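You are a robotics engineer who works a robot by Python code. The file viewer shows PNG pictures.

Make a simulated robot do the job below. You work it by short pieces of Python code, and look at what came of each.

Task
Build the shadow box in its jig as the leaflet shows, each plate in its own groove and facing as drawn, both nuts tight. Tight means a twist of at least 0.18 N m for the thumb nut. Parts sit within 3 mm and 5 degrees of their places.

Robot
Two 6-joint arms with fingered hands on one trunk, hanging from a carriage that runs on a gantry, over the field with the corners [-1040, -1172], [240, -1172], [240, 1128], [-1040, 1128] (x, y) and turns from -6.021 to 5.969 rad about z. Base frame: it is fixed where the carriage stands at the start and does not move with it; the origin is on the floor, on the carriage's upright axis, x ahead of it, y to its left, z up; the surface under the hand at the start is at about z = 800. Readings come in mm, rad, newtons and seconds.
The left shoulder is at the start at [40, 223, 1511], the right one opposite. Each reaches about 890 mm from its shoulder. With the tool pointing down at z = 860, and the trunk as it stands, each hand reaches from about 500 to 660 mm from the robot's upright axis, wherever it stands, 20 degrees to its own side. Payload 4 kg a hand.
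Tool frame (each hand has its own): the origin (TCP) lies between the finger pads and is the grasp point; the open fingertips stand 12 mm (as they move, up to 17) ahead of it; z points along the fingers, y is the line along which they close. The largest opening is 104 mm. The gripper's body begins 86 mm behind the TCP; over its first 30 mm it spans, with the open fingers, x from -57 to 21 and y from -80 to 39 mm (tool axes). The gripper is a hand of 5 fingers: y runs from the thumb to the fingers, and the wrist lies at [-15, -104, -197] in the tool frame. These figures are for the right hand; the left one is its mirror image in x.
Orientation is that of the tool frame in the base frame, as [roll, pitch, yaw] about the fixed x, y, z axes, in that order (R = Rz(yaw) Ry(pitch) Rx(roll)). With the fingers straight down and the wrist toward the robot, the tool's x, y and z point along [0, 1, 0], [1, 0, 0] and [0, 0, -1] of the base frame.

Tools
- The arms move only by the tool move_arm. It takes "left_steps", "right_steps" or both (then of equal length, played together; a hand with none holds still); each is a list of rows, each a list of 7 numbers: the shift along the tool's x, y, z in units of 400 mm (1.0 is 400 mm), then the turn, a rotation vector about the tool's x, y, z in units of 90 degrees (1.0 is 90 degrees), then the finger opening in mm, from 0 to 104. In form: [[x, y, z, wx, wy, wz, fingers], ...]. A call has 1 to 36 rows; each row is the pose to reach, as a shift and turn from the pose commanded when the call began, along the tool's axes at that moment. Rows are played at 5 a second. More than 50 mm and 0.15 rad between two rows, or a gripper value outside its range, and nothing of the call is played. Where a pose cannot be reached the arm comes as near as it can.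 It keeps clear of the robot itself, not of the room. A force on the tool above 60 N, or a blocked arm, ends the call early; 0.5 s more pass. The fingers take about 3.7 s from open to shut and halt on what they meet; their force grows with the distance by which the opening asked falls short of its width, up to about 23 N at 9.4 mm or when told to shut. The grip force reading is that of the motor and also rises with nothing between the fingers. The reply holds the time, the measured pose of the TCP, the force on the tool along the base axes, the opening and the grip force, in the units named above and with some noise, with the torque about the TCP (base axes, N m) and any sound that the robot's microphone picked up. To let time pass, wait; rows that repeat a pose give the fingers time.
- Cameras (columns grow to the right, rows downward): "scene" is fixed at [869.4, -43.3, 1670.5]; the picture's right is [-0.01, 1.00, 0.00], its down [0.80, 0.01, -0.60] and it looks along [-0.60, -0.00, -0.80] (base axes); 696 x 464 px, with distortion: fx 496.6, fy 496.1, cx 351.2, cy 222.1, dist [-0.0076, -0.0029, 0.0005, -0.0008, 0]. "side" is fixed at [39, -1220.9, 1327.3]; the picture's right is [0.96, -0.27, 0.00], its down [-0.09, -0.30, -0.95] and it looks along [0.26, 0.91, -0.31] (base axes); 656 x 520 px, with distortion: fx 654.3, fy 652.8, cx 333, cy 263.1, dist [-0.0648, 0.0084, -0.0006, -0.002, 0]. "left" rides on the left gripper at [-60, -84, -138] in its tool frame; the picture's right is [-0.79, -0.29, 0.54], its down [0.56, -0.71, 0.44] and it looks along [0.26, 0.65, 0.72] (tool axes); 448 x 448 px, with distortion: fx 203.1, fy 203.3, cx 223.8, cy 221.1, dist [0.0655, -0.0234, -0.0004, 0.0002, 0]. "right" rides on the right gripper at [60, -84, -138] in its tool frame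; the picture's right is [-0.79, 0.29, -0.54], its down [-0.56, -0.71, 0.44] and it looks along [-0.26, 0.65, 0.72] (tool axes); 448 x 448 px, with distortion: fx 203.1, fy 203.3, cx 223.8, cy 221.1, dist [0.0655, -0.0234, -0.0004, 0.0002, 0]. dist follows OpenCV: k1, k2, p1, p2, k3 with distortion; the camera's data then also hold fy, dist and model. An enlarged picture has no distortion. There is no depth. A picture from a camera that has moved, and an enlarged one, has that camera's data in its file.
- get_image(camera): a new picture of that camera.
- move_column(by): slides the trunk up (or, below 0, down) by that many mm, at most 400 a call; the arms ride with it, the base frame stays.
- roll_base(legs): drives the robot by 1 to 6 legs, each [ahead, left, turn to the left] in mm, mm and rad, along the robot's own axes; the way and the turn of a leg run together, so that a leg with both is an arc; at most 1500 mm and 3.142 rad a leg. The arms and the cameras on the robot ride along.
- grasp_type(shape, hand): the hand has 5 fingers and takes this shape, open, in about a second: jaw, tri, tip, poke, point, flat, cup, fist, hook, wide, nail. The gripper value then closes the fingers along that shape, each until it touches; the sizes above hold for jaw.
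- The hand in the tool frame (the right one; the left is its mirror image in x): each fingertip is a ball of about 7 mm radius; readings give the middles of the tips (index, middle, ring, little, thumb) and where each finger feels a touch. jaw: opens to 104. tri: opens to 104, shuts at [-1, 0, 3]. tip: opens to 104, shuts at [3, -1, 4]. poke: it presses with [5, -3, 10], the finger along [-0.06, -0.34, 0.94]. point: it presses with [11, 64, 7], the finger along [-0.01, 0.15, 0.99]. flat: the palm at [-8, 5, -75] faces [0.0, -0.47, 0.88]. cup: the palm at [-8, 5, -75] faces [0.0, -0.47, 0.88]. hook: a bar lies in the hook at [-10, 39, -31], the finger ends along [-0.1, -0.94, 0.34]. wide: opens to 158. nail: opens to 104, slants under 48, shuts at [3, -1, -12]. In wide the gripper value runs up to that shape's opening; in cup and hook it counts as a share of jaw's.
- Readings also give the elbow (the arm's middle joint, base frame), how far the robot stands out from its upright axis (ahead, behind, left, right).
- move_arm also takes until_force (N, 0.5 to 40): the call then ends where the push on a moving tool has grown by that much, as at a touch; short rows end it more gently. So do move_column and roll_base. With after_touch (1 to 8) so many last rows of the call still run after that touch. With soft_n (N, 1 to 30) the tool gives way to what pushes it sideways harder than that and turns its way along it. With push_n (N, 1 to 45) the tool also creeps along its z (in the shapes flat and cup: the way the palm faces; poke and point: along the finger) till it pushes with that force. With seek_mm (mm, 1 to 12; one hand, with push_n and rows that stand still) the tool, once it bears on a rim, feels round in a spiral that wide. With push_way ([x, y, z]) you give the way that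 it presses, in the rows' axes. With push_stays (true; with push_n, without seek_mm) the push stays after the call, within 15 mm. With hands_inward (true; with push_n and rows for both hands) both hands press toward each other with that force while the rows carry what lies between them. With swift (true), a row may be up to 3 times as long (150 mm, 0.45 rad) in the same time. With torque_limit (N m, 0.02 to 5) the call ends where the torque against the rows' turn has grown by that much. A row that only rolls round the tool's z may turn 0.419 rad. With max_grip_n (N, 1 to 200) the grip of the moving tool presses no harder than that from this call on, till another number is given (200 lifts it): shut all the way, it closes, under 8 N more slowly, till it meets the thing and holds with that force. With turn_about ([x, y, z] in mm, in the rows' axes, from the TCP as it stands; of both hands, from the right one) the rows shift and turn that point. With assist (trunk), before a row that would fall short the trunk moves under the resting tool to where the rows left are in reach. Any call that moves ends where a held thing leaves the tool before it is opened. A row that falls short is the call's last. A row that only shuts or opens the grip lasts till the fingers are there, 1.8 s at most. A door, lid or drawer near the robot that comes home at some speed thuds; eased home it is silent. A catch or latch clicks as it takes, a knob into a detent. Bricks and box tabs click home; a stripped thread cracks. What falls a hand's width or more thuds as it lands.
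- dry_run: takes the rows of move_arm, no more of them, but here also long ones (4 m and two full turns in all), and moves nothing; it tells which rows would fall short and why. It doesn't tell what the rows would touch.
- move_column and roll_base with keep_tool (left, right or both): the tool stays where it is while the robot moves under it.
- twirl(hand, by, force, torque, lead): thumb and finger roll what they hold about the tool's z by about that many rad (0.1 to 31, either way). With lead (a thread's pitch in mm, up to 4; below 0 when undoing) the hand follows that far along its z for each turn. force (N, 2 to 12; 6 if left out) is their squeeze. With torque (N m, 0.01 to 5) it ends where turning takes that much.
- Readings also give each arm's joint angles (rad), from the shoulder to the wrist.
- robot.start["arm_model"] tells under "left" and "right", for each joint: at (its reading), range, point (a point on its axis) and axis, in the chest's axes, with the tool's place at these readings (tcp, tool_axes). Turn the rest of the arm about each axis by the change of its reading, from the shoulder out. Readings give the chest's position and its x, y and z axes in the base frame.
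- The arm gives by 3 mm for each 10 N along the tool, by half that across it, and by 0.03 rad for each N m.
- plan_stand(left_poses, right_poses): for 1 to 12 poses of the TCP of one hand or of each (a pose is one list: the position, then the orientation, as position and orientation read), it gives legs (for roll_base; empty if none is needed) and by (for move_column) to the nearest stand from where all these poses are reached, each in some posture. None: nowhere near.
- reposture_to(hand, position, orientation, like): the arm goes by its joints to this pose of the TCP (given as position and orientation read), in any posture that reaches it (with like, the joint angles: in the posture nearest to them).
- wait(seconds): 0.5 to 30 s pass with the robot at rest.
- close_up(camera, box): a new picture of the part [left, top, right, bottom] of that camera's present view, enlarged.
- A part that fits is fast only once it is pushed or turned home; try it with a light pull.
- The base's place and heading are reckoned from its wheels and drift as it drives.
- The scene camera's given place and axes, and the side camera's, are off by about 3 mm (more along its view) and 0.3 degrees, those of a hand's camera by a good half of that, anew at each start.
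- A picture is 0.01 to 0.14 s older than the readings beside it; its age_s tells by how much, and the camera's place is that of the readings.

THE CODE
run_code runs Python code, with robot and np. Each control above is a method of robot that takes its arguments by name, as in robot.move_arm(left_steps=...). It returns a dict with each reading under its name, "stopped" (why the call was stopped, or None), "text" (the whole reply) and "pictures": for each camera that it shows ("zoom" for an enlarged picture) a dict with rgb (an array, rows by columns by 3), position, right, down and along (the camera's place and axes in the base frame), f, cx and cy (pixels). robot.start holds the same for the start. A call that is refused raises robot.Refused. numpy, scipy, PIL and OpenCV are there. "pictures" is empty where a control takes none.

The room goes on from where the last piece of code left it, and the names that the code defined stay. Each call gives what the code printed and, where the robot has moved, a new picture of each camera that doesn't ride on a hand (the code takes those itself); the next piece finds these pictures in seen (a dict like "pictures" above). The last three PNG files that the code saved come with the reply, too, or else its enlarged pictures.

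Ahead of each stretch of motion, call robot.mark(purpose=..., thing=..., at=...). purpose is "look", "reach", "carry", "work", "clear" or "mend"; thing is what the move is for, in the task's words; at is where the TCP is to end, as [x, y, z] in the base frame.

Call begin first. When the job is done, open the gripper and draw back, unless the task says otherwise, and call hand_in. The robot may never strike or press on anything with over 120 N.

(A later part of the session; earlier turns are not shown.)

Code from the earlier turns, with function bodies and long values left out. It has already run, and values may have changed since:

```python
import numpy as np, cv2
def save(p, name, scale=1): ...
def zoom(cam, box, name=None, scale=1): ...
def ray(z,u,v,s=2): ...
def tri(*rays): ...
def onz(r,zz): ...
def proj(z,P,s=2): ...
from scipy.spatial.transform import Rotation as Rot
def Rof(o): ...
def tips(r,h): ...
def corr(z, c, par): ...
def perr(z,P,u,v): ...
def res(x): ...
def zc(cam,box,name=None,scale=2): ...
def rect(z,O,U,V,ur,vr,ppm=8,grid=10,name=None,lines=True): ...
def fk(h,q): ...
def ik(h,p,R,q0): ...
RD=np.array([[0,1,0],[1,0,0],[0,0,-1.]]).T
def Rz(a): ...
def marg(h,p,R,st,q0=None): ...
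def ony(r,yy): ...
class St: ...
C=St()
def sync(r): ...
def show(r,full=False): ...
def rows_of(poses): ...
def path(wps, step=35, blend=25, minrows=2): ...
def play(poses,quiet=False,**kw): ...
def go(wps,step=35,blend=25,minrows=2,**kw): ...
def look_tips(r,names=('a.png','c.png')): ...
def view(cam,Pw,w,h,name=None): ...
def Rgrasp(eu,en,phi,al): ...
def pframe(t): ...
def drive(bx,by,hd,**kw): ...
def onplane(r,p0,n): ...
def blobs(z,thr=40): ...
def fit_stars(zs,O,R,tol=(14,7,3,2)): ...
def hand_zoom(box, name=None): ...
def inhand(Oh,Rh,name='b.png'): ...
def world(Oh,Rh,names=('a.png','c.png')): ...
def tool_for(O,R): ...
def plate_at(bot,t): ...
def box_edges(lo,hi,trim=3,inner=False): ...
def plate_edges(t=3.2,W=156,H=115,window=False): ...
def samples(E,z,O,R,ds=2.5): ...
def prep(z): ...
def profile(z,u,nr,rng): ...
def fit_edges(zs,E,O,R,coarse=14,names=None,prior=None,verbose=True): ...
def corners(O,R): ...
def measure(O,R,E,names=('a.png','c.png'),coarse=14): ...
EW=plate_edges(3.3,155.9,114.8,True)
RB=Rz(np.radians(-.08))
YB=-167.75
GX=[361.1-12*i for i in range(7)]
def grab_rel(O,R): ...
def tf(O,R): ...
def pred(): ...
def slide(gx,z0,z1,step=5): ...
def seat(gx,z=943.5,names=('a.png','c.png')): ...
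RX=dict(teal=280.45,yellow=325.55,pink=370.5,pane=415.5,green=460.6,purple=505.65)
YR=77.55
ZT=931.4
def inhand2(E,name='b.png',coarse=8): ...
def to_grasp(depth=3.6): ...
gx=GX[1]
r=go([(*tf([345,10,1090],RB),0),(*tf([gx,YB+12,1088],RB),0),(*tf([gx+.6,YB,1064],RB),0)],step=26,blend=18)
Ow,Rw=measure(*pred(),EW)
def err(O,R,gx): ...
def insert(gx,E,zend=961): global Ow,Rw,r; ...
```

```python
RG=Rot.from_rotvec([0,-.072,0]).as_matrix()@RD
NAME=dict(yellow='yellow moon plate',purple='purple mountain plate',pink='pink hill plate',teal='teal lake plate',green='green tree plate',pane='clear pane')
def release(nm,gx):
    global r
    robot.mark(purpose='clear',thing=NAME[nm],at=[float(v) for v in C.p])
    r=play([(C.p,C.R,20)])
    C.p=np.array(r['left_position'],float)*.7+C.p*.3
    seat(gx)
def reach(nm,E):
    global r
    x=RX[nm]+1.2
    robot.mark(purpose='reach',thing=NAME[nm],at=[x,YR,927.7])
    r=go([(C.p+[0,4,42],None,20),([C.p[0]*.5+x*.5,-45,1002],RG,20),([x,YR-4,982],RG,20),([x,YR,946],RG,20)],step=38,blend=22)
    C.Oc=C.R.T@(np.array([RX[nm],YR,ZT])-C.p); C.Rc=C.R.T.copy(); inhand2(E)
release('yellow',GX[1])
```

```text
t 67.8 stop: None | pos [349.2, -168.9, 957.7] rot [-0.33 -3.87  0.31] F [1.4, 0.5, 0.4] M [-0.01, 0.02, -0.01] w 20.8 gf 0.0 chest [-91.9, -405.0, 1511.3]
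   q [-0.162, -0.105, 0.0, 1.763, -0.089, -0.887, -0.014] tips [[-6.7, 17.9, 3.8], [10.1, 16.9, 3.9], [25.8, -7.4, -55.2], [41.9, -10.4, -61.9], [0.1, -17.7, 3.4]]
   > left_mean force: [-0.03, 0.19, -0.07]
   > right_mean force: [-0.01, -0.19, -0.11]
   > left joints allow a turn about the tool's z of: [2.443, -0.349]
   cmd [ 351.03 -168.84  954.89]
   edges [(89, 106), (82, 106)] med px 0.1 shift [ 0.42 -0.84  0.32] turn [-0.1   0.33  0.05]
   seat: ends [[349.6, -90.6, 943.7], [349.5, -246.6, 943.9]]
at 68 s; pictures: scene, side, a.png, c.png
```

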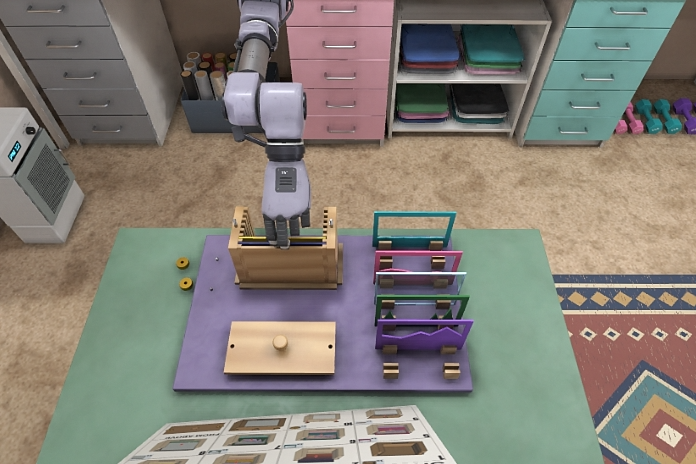

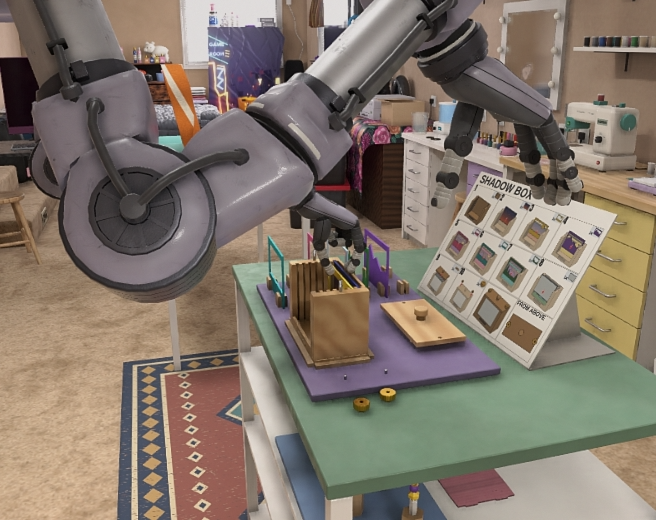

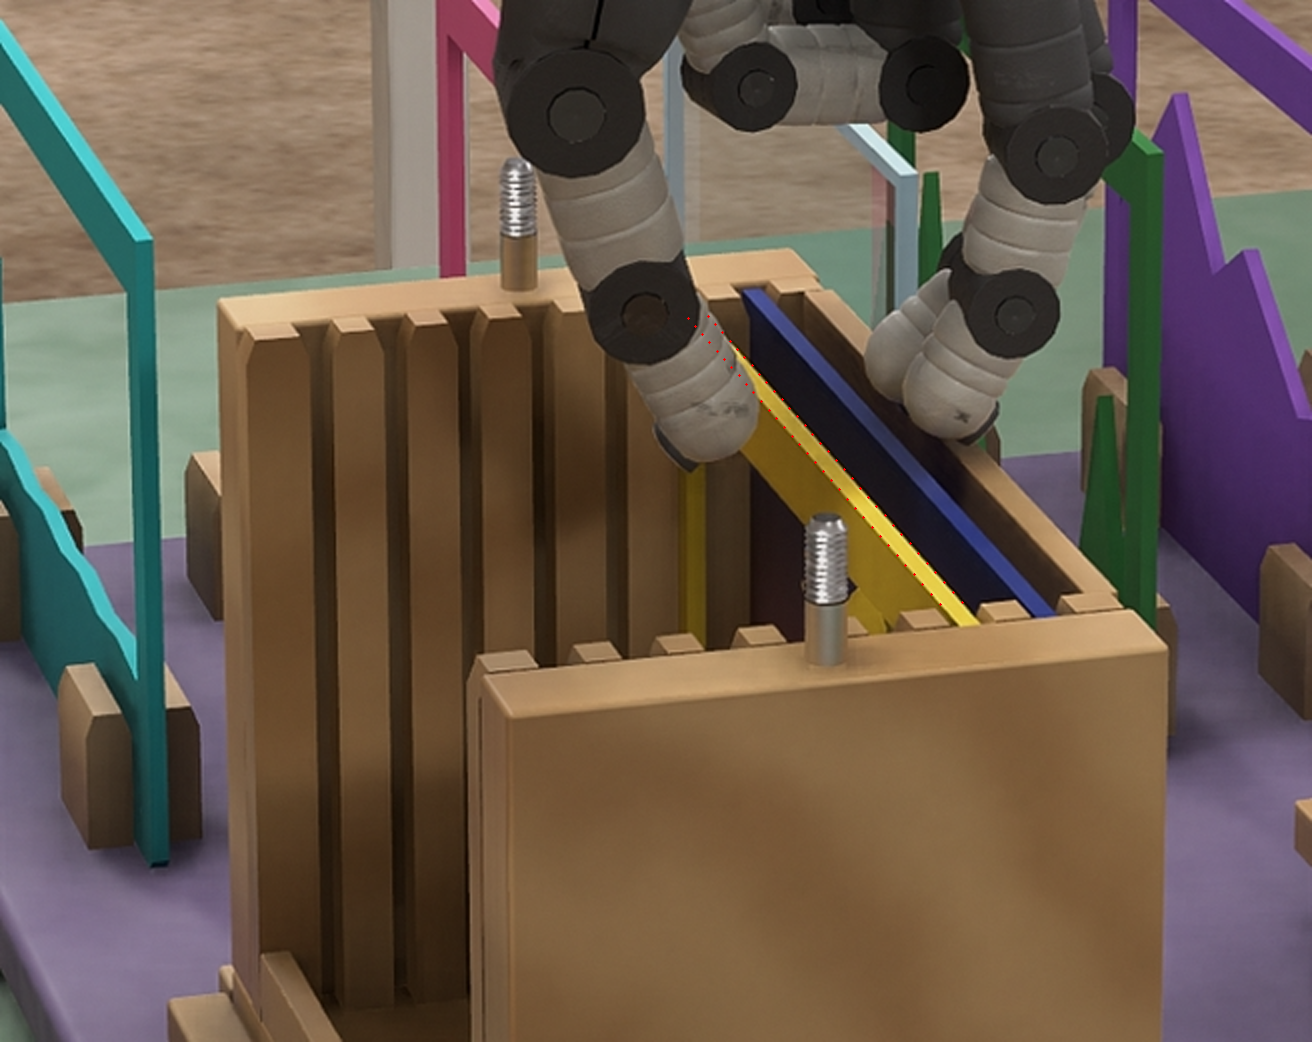

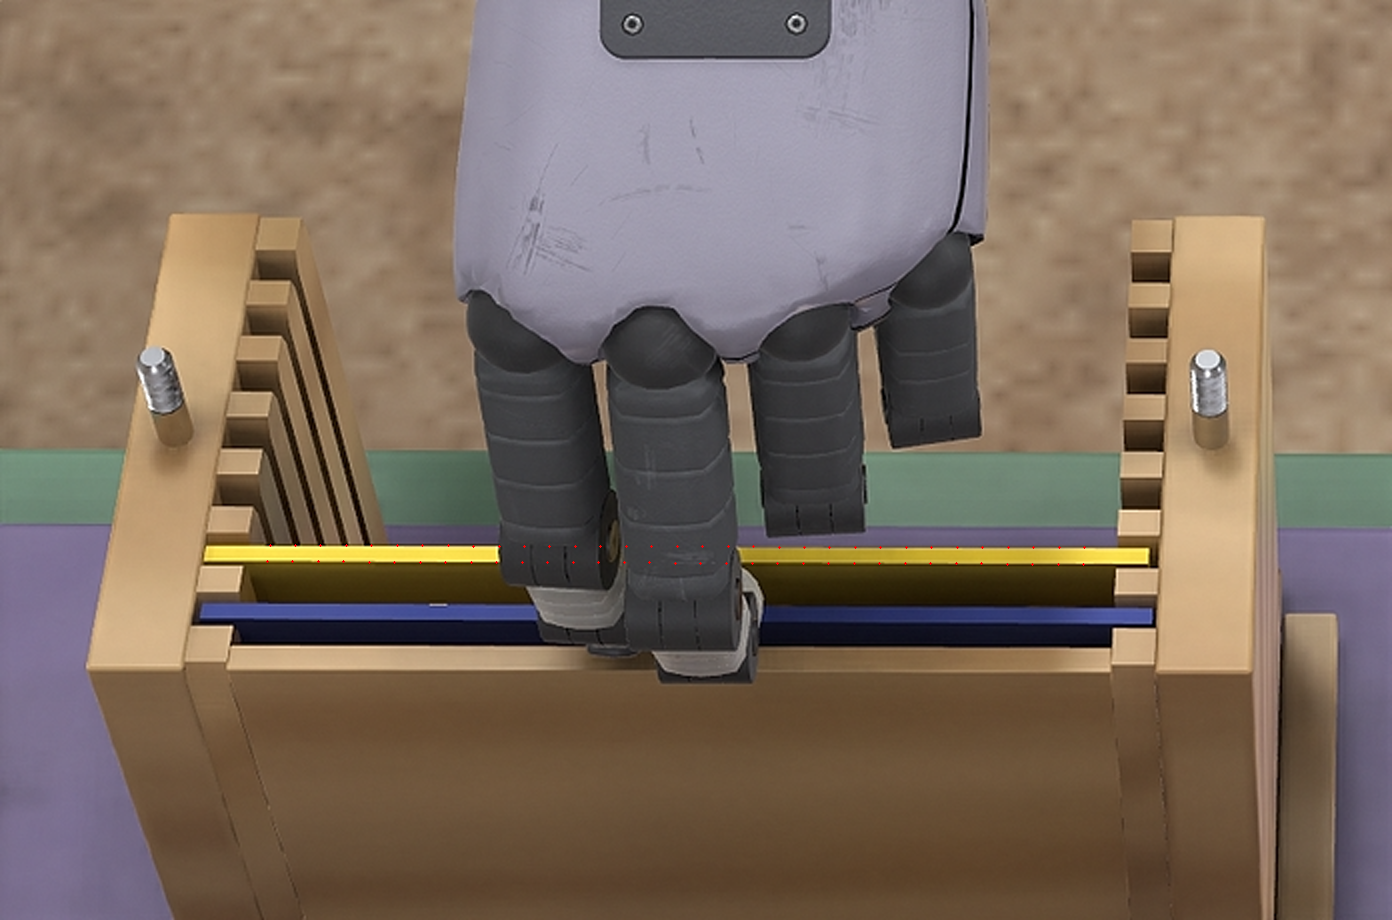

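```python
def pick(nm,gx,E,depth=3.9):
    global r
    t=C.Rc.T@(-C.Oc); assert np.abs(t-[1.2,0,14.6]).max()<3,t
    d=np.array([1.25,0,-depth])-t; g=C.p+d
    r=play(path([(g,RG,20)],step=12)+[(g,RG,0)]*3,max_grip_n=12); C.Oc=C.Oc-RG.T@d
    inhand2(E,'a.png',5)
    t=C.Rc.T@(-C.Oc); assert abs(t[2]+depth)<1.3,t
    robot.mark(purpose='carry',thing=NAME[nm],at=[gx+1.2,YB,957.5])
    r=play([(C.p+[0,0,h],RG,0) for h in (2,5,10,15,20,25,30,34)],until_force=4); inhand2(E,'b.png',12)
reach('purple',EW)
pick('purple',GX[2],EW)
```

```text
t 70.6 stop: None | pos [506.3, 77.9, 946.9] rot [-0.01 -4.33 -0.22] F [-0.4, -0.4, -0.5] M [-0.02, 0.02, 0.01] w 20.8 gf 0.0 chest [-91.9, -405.0, 1511.3]
   q [0.483, 0.393, 0.0, 0.834, 0.635, -0.679, -0.424] tips [[-6.7, 17.9, 3.8], [10.1, 16.9, 3.9], [25.8, -7.4, -55.2], [41.9, -10.4, -61.9], [0.1, -17.7, 3.4]]
   > left joints allow a turn about the tool's z of: [0.349, -1.396]
   cmd [506.85  77.55 946.  ]
   edges [(218, 332)] med px 0.14 shift [-1.63 -0.05  3.1 ] turn [ 2.84  0.65 -0.47]
   TCP in plate [ 0.16  1.82 17.71] rot [0.61 2.84 0.51]
Traceback (most recent call last):
  File "code48", line 12, in <module>
    pick('purple',GX[2],EW)
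    ~~~~^^^^^^^^^^^^^^^^^^^
  File "code48", line 4, in pick
    t=C.Rc.T@(-C.Oc); assert np.abs(t-[1.2,0,14.6]).max()<3,t
                             ^^^^^^^^^^^^^^^^^^^^^^^^^^^^^^
AssertionError: [ 0.16  1.82 17.71]
at 71 s; pictures: scene, side, b.png
```

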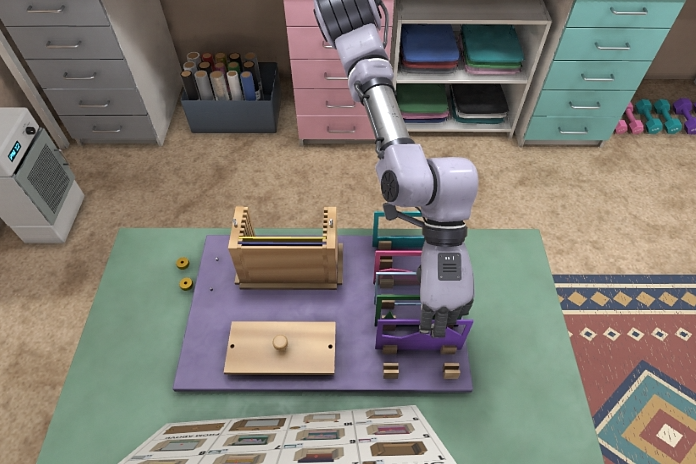

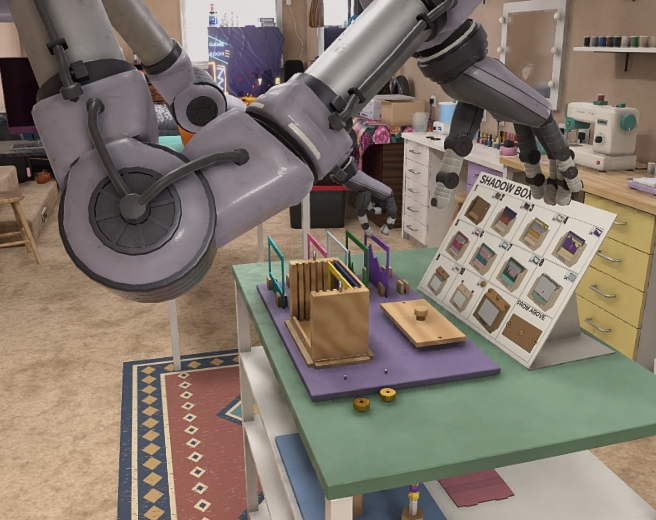

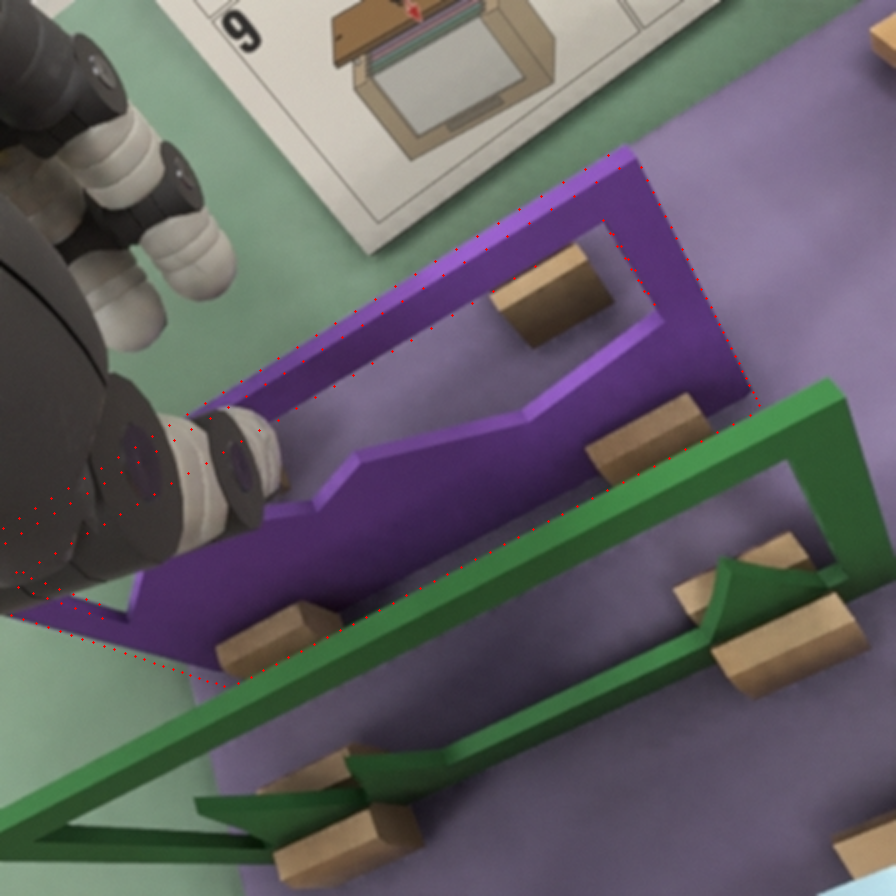

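```python
ET=[e for e in EW if not (e[0][2]<-114 and e[1][2]<-114)]
C.Oc=C.R.T@(np.array([RX['purple'],YR,ZT])-C.p); C.Rc=C.R.T.copy(); inhand2(ET,'c.png',6)
assert np.abs(np.degrees(Rot.from_matrix(RG@C.Rc).as_rotvec())).max()<1
pick('purple',GX[2],ET)
```

```text
edges [(192, 270)] med px 0.11 shift [-1.25 -1.7   0.04] turn [ 0.24  0.14 -0.31]
   TCP in plate [ 2.84  1.26 14.77] rot [0.12 0.24 0.32]
t 73.3 stop: None | pos [505.4, 77.7, 925.7] rot [ 0.11 -4.33 -0.22] F [0.3, 0.0, -0.3] M [0.04, 0.01, -0.03] w 0.5 gf 11.9 chest [-91.9, -405.0, 1511.3]
   q [0.524, 0.379, 0.0, 0.716, 0.677, -0.614, -0.506] tips [[-6.2, 5.5, 3.0], [10.0, 5.6, 3.3], [26.6, -6.5, -61.1], [42.1, -10.6, -66.4], [-0.1, -8.1, 2.2]]
   > left_mean force: [0.05, -0.27, 0.19]
   > left_touch: [[-5.6, 0.8, 2.8], [10.1, -0.3, 3.0], -, -, [0.0, -3.2, 3.7]]
   > right_mean force: [-0.02, -0.1, -0.1]
   > left joints allow a turn about the tool's z of: [0.175, -1.222]
   cmd [505.26  76.29 927.33]
   edges [(174, 225)] med px 0.16 shift [-0.28 -0.39 -1.85] turn [-0.72 -0.19 -0.51]
   TCP in plate [ 1.79  0.25 -5.74] rot [-0.11 -0.47  0.81]
Traceback (most recent call last):
  File "code49", line 5, in <module>
    pick('purple',GX[2],ET)
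    ~~~~^^^^^^^^^^^^^^^^^^^
  File "code48", line 8, in pick
    t=C.Rc.T@(-C.Oc); assert abs(t[2]+depth)<1.3,t
                             ^^^^^^^^^^^^^^^^^^^
AssertionError: [ 1.79  0.25 -5.74]
at 73 s; pictures: scene, side, c.png, a.png
```

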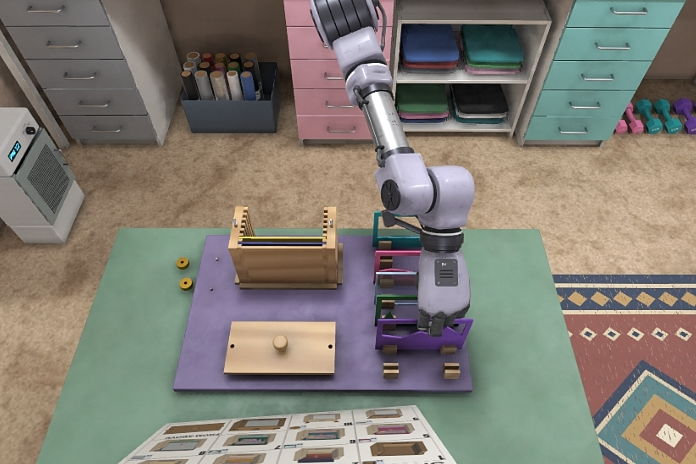

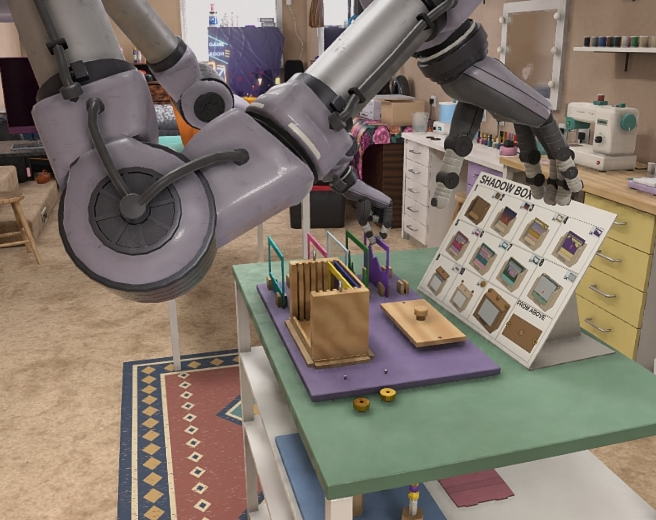

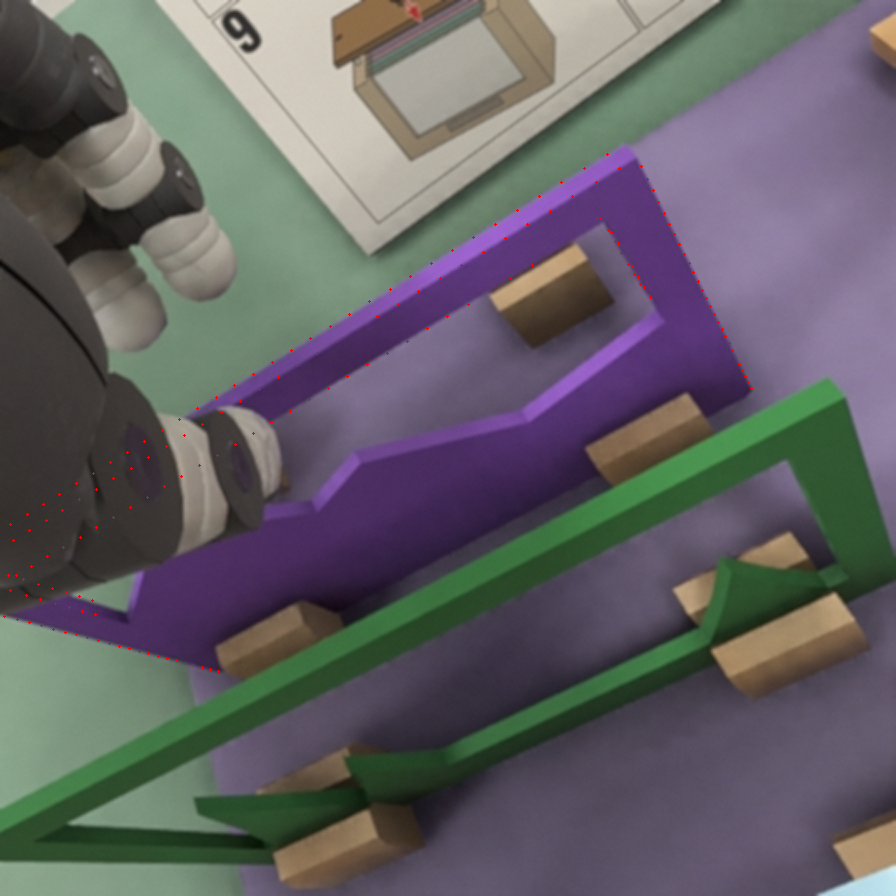

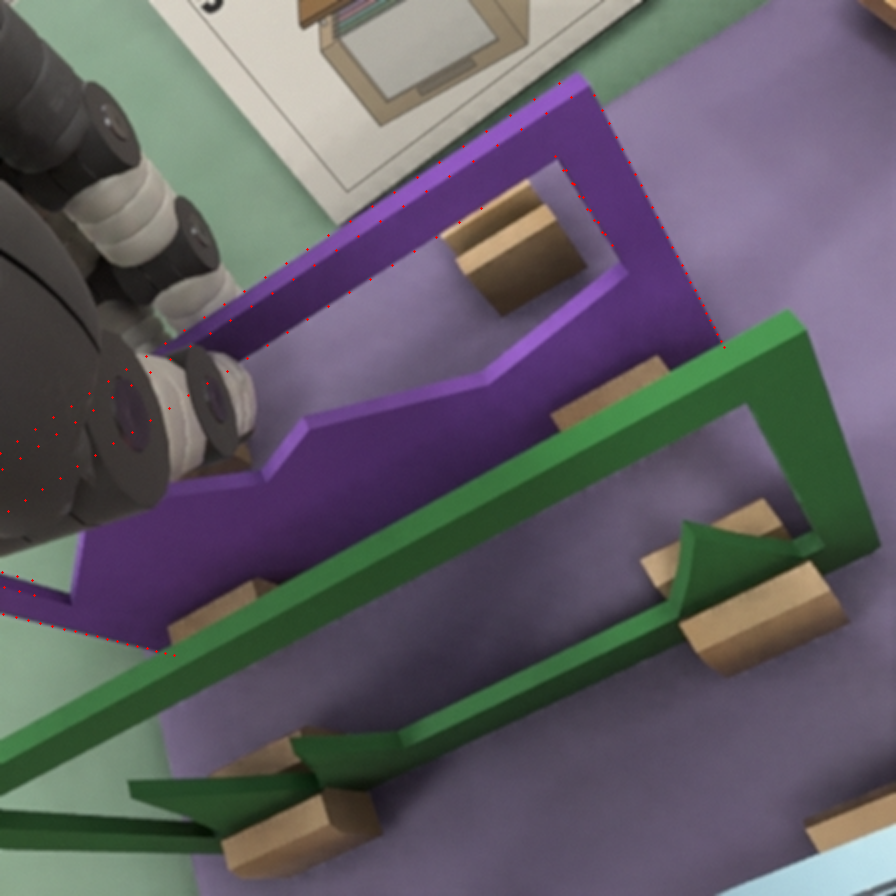

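```python
gx=GX[2]
robot.mark(purpose='carry',thing=NAME['purple'],at=[gx+1.2,YB,957.5])
r=play([(C.p+[0,0,h],RG,0) for h in (2,5,10,14)],until_force=4); inhand2(ET,'a.png',10)
t=C.Rc.T@(-C.Oc); assert -6.6<t[2]<-3 and r['stopped'] is None
r=play([(C.p+[0,0,h],RG,0) for h in (4,9,14,19)],until_force=4); inhand2(ET,'b.png',12)
```

```text
t 74.5 stop: None | pos [504.5, 77.7, 940.6] rot [ 0.11 -4.33 -0.22] F [0.9, 0.3, 0.4] M [-0.01, -0.01, 0.0] w 0.6 gf 11.6 chest [-91.9, -405.0, 1511.3]
   q [0.48, 0.389, 0.0, 0.826, 0.634, -0.668, -0.428] tips [[-6.2, 5.5, 3.0], [10.0, 5.6, 3.3], [27.0, -3.9, -65.4], [42.9, -7.2, -70.6], [-0.1, -8.1, 2.2]]
   > left_touch: [[-5.6, 0.2, 3.1], [9.7, 0.0, 3.9], -, -, [-0.4, -2.4, 3.5]]
   > left joints allow a turn about the tool's z of: [0.349, -1.396]
   cmd [505.26  76.29 941.33]
   edges [(176, 225)] med px 0.14 shift [-0.    0.13  0.14] turn [ 0.21 -0.16 -0.07]
   TCP in plate [ 1.67  0.27 -5.6 ] rot [-0.28 -0.26  0.87]
t 75.8 stop: None | pos [505.4, 76.5, 960.1] rot [ 0.11 -4.33 -0.22] F [-0.1, -0.2, 0.5] M [0.02, 0.01, -0.01] w 0.5 gf 11.2 chest [-91.9, -405.1, 1511.3]
   q [0.445, 0.401, 0.0, 0.929, 0.602, -0.724, -0.361] tips [[-6.2, 6.7, 4.5], [10.0, 5.6, 3.3], [27.0, -3.9, -65.4], [42.9, -7.2, -70.6], [-0.1, -8.1, 2.2]]
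   > left_touch: [[-6.1, 1.0, 3.1], [10.0, 0.3, 2.6], -, -, [0.0, -3.6, 3.2]]
   > left joints allow a turn about the tool's z of: [0.349, -1.571]
   cmd [505.26  76.29 960.33]
   edges [(163, 225)] med px 0.15 shift [-0.31  0.4   0.18] turn [ 1.96  1.23 -3.64]
   TCP in plate [ 1.47  0.41 -5.41] rot [0.71 1.68 4.6 ]
at 76 s; pictures: scene, side, a.png, b.png
```

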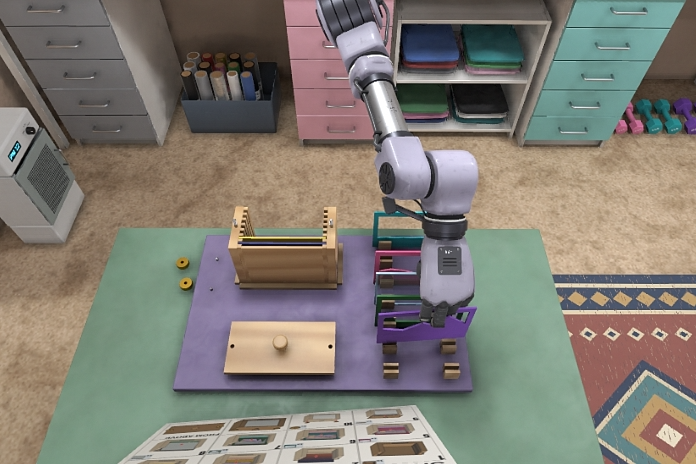

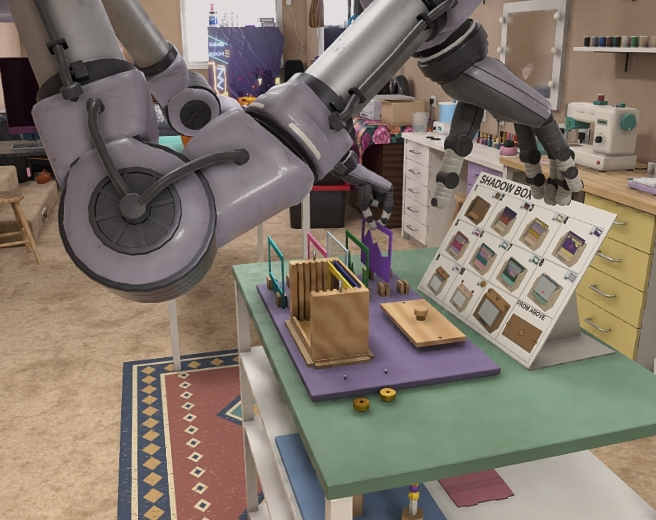

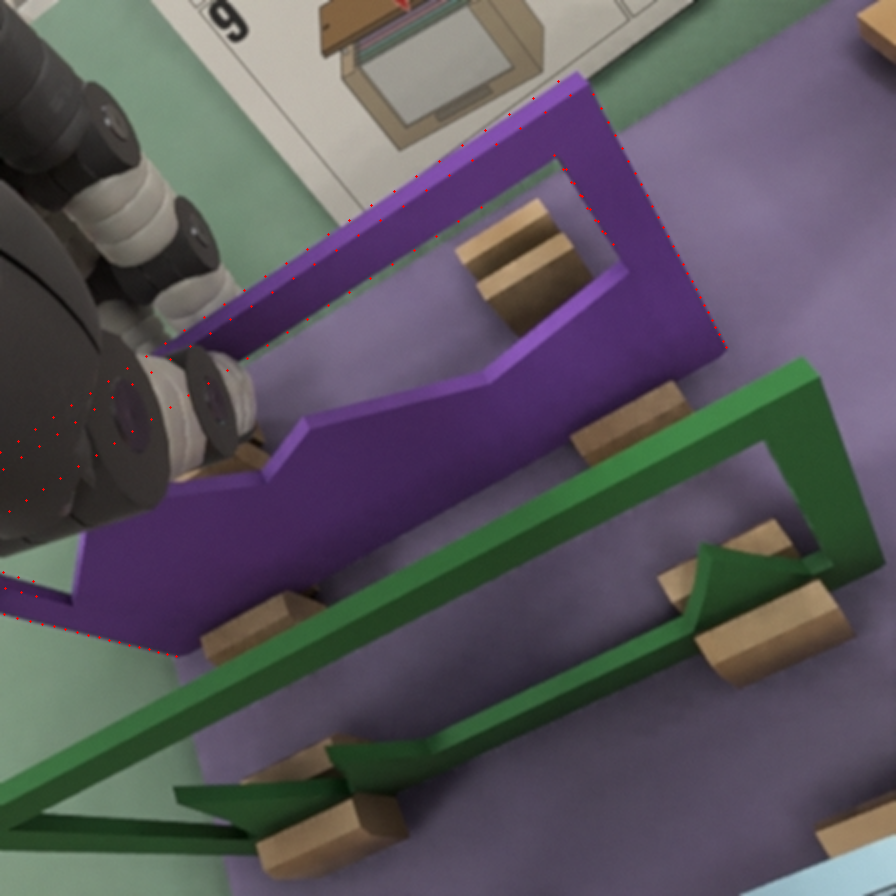

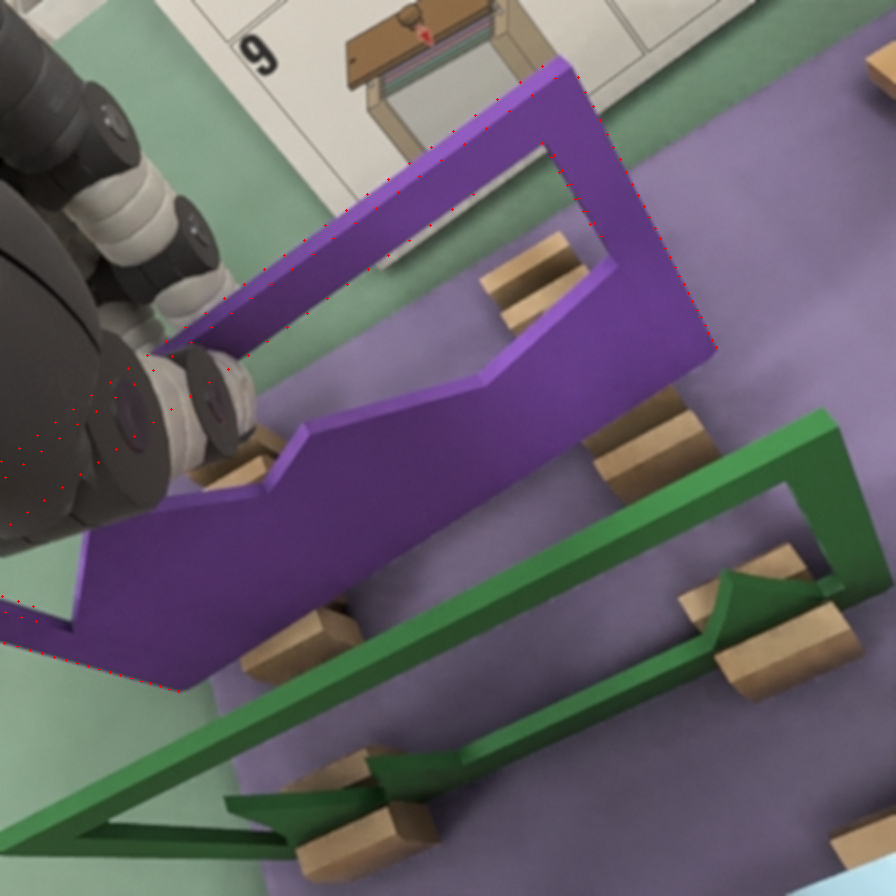

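```python
def carry(nm,gx,E,Eh):
    global r,Ow,Rw
    C.Oh,C.Rh=C.Oc.copy(),C.Rc.copy(); x=RX[nm]
    C.p=np.array(r['left_position'],float)*.5+C.p*.5
    w=[(*tf([x,66,1015],RB),0),(*tf([x,40,1076],RB),0),(*tf([x+(gx-x)*.25,0,1093],RB),0),(*tf([gx,YB+12,1090],RB),0),(*tf([gx,YB,1070],RB),0)]
    r=go(w,step=24,blend=18)
    Ow,Rw=measure(*pred(),E,coarse=18); inhand2(Eh,'b.png',8)
carry('purple',gx,EW,ET)
```

```text
t 80.0 stop: None | pos [338.7, -166.4, 1064.0] rot [-1.04 -5.96 -4.53] F [0.4, -0.5, -0.5] M [0.06, 0.01, -0.01] w 0.3 gf 12.0 chest [-91.9, -405.0, 1511.3]
   q [-0.175, -0.093, 0.0, 2.128, 0.005, -1.208, -0.124] tips [[-6.2, 6.7, 4.5], [10.0, 5.0, 3.1], [27.0, -3.9, -65.4], [42.9, -7.2, -70.6], [-0.1, -8.1, 2.2]]
   > left_touch: [[-5.9, 1.3, 3.5], [9.7, -0.5, 3.4], -, -, [-0.1, -2.6, 2.8]]
   > left joints allow a turn about the tool's z of: [1.745, -0.175]
   cmd [ 338.57 -167.35 1064.59]
   edges [(304, 386), (324, 386)] med px 0.3 shift [ 1.21  1.69 -0.  ] turn [-0.22  0.27  0.55]
   top [ 338.31 -166.06 1070.  ] rot [-0.22  0.27  0.47] corners [[337.7, -88.1, 1069.7], [338.9, -244.1, 1070.3], [337.1, -88.5, 954.7], [338.4, -244.5, 955.3]]
   edges [(171, 225)] med px 0.19 shift [ 0.   -0.2  -0.51] turn [ 0.33  0.18 -0.59]
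   TCP in plate [ 1.76  0.34 -5.88] rot [0.85 2.01 5.2 ]
at 80 s; pictures: scene, side, a.png, c.png, b.png
```

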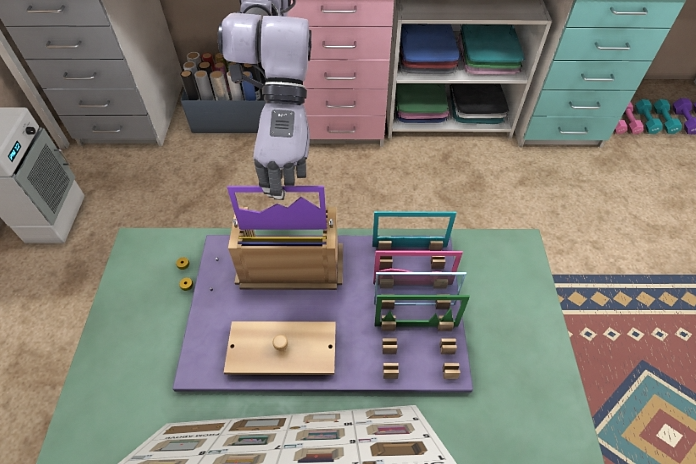

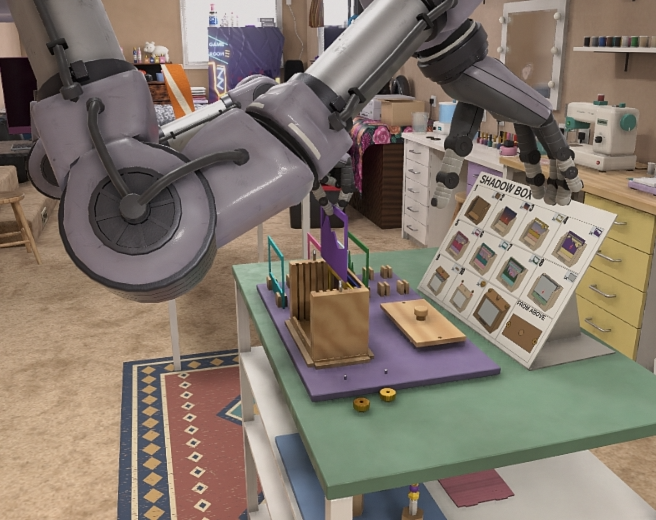

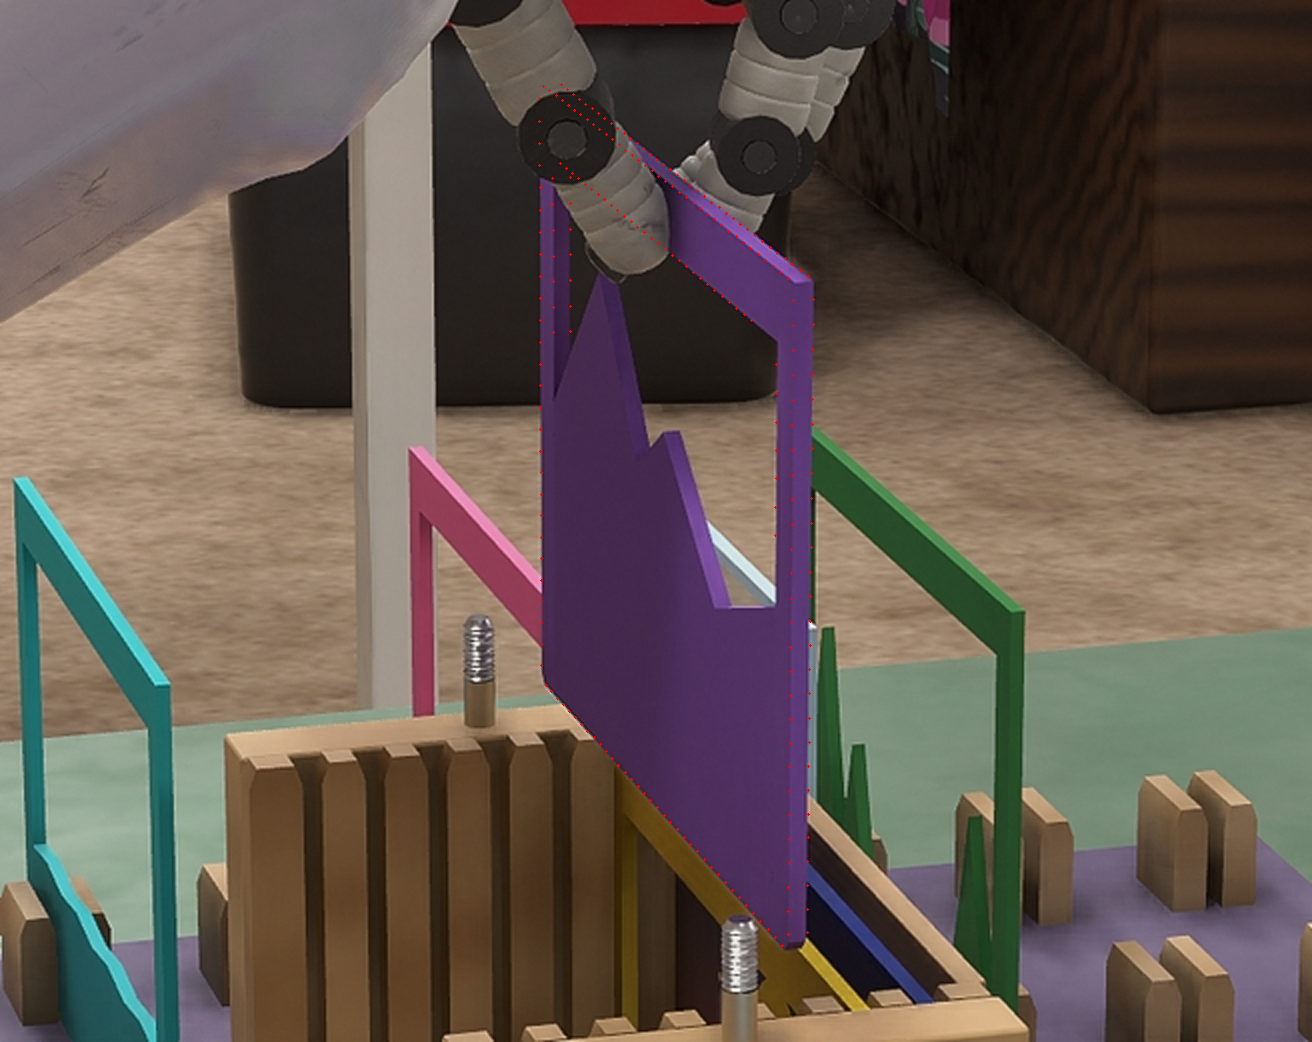

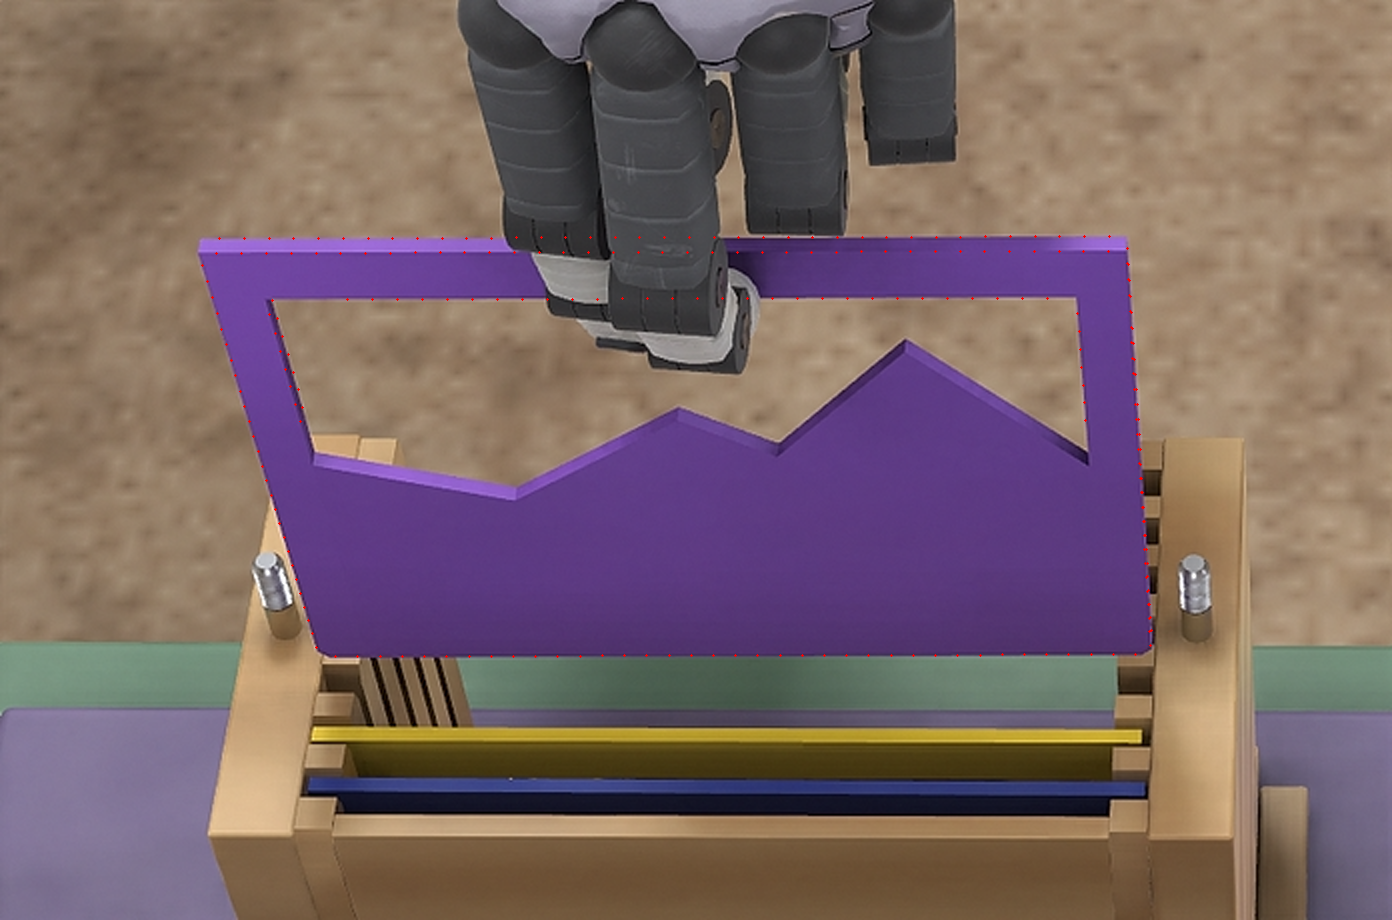

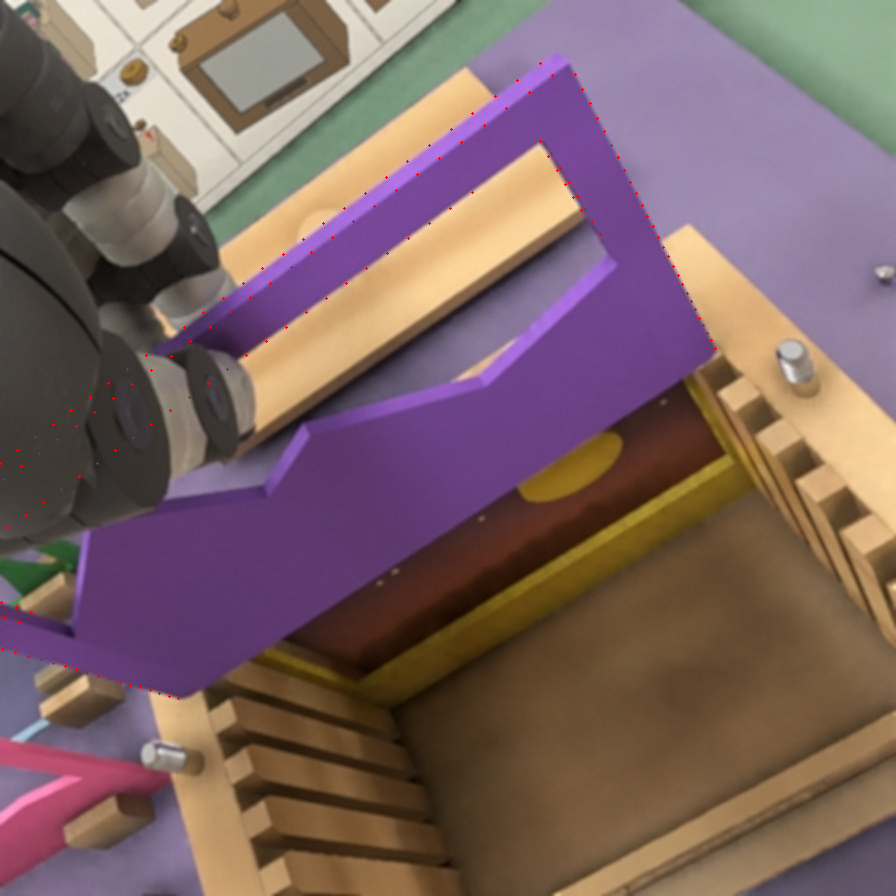

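```python
def finish(nm,gx,E):
    zend=957.0-(C.Rc.T@(-C.Oc))[2]
    ok=insert(gx+.15,E,zend)
    if ok: release(nm,gx)
    else: look_tips(C.last); hand_zoom([190,190,380,380],'b.png')
    return ok
finish('purple',gx,EW)
```

```text
t 85.2 stop: None | pos [337.9, -168.1, 956.2] rot [-0.62 -6.15 -5.06] F [0.6, 0.0, -0.3] M [0.03, 0.0, 0.03] w 0.3 gf 12.4 chest [-91.9, -405.0, 1511.3]
   q [-0.213, -0.07, 0.0, 1.813, 0.031, -0.852, -0.136] tips [[-6.0, 4.9, 3.9], [9.7, 4.1, 4.0], [27.0, -3.9, -65.4], [42.9, -7.2, -70.6], [-0.1, -8.1, 2.2]]
   > left_touch: [[-6.4, 1.0, 3.4], [9.9, -1.4, 3.6], -, -, [0.3, -2.9, 3.4]]
   > left joints allow a turn about the tool's z of: [2.269, -0.349]
   cmd [ 337.53 -169.02  957.47]
t 86.7 stop: None | pos [337.9, -168.2, 956.4] rot [-0.68 -6.26 -5.12] F [-1.0, -0.8, -0.1] M [0.02, 0.02, -0.02] w 19.9 gf 0.0 chest [-91.9, -405.0, 1511.3]
   q [-0.213, -0.07, 0.0, 1.815, 0.031, -0.852, -0.136] tips [[-7.7, 16.5, 3.9], [10.2, 16.9, 3.8], [25.6, -7.3, -55.6], [43.4, -9.1, -63.1], [-0.8, -18.0, 2.9]]
   > left_mean force: [0.2, 0.24, 0.02]
   > right_mean force: [-0.08, 0.01, 0.16]
   > left joints allow a turn about the tool's z of: [2.269, -0.349]
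   cmd [ 337.53 -169.02  957.47]
   edges [(84, 106), (84, 106)] med px 0.13 shift [0.16 0.25 0.31] turn [-0.11 -0.13 -0.  ]
   seat: ends [[337.4, -89.5, 943.7], [337.1, -245.5, 944.0]]
at 87 s; pictures: scene, side, a.png, c.png
```

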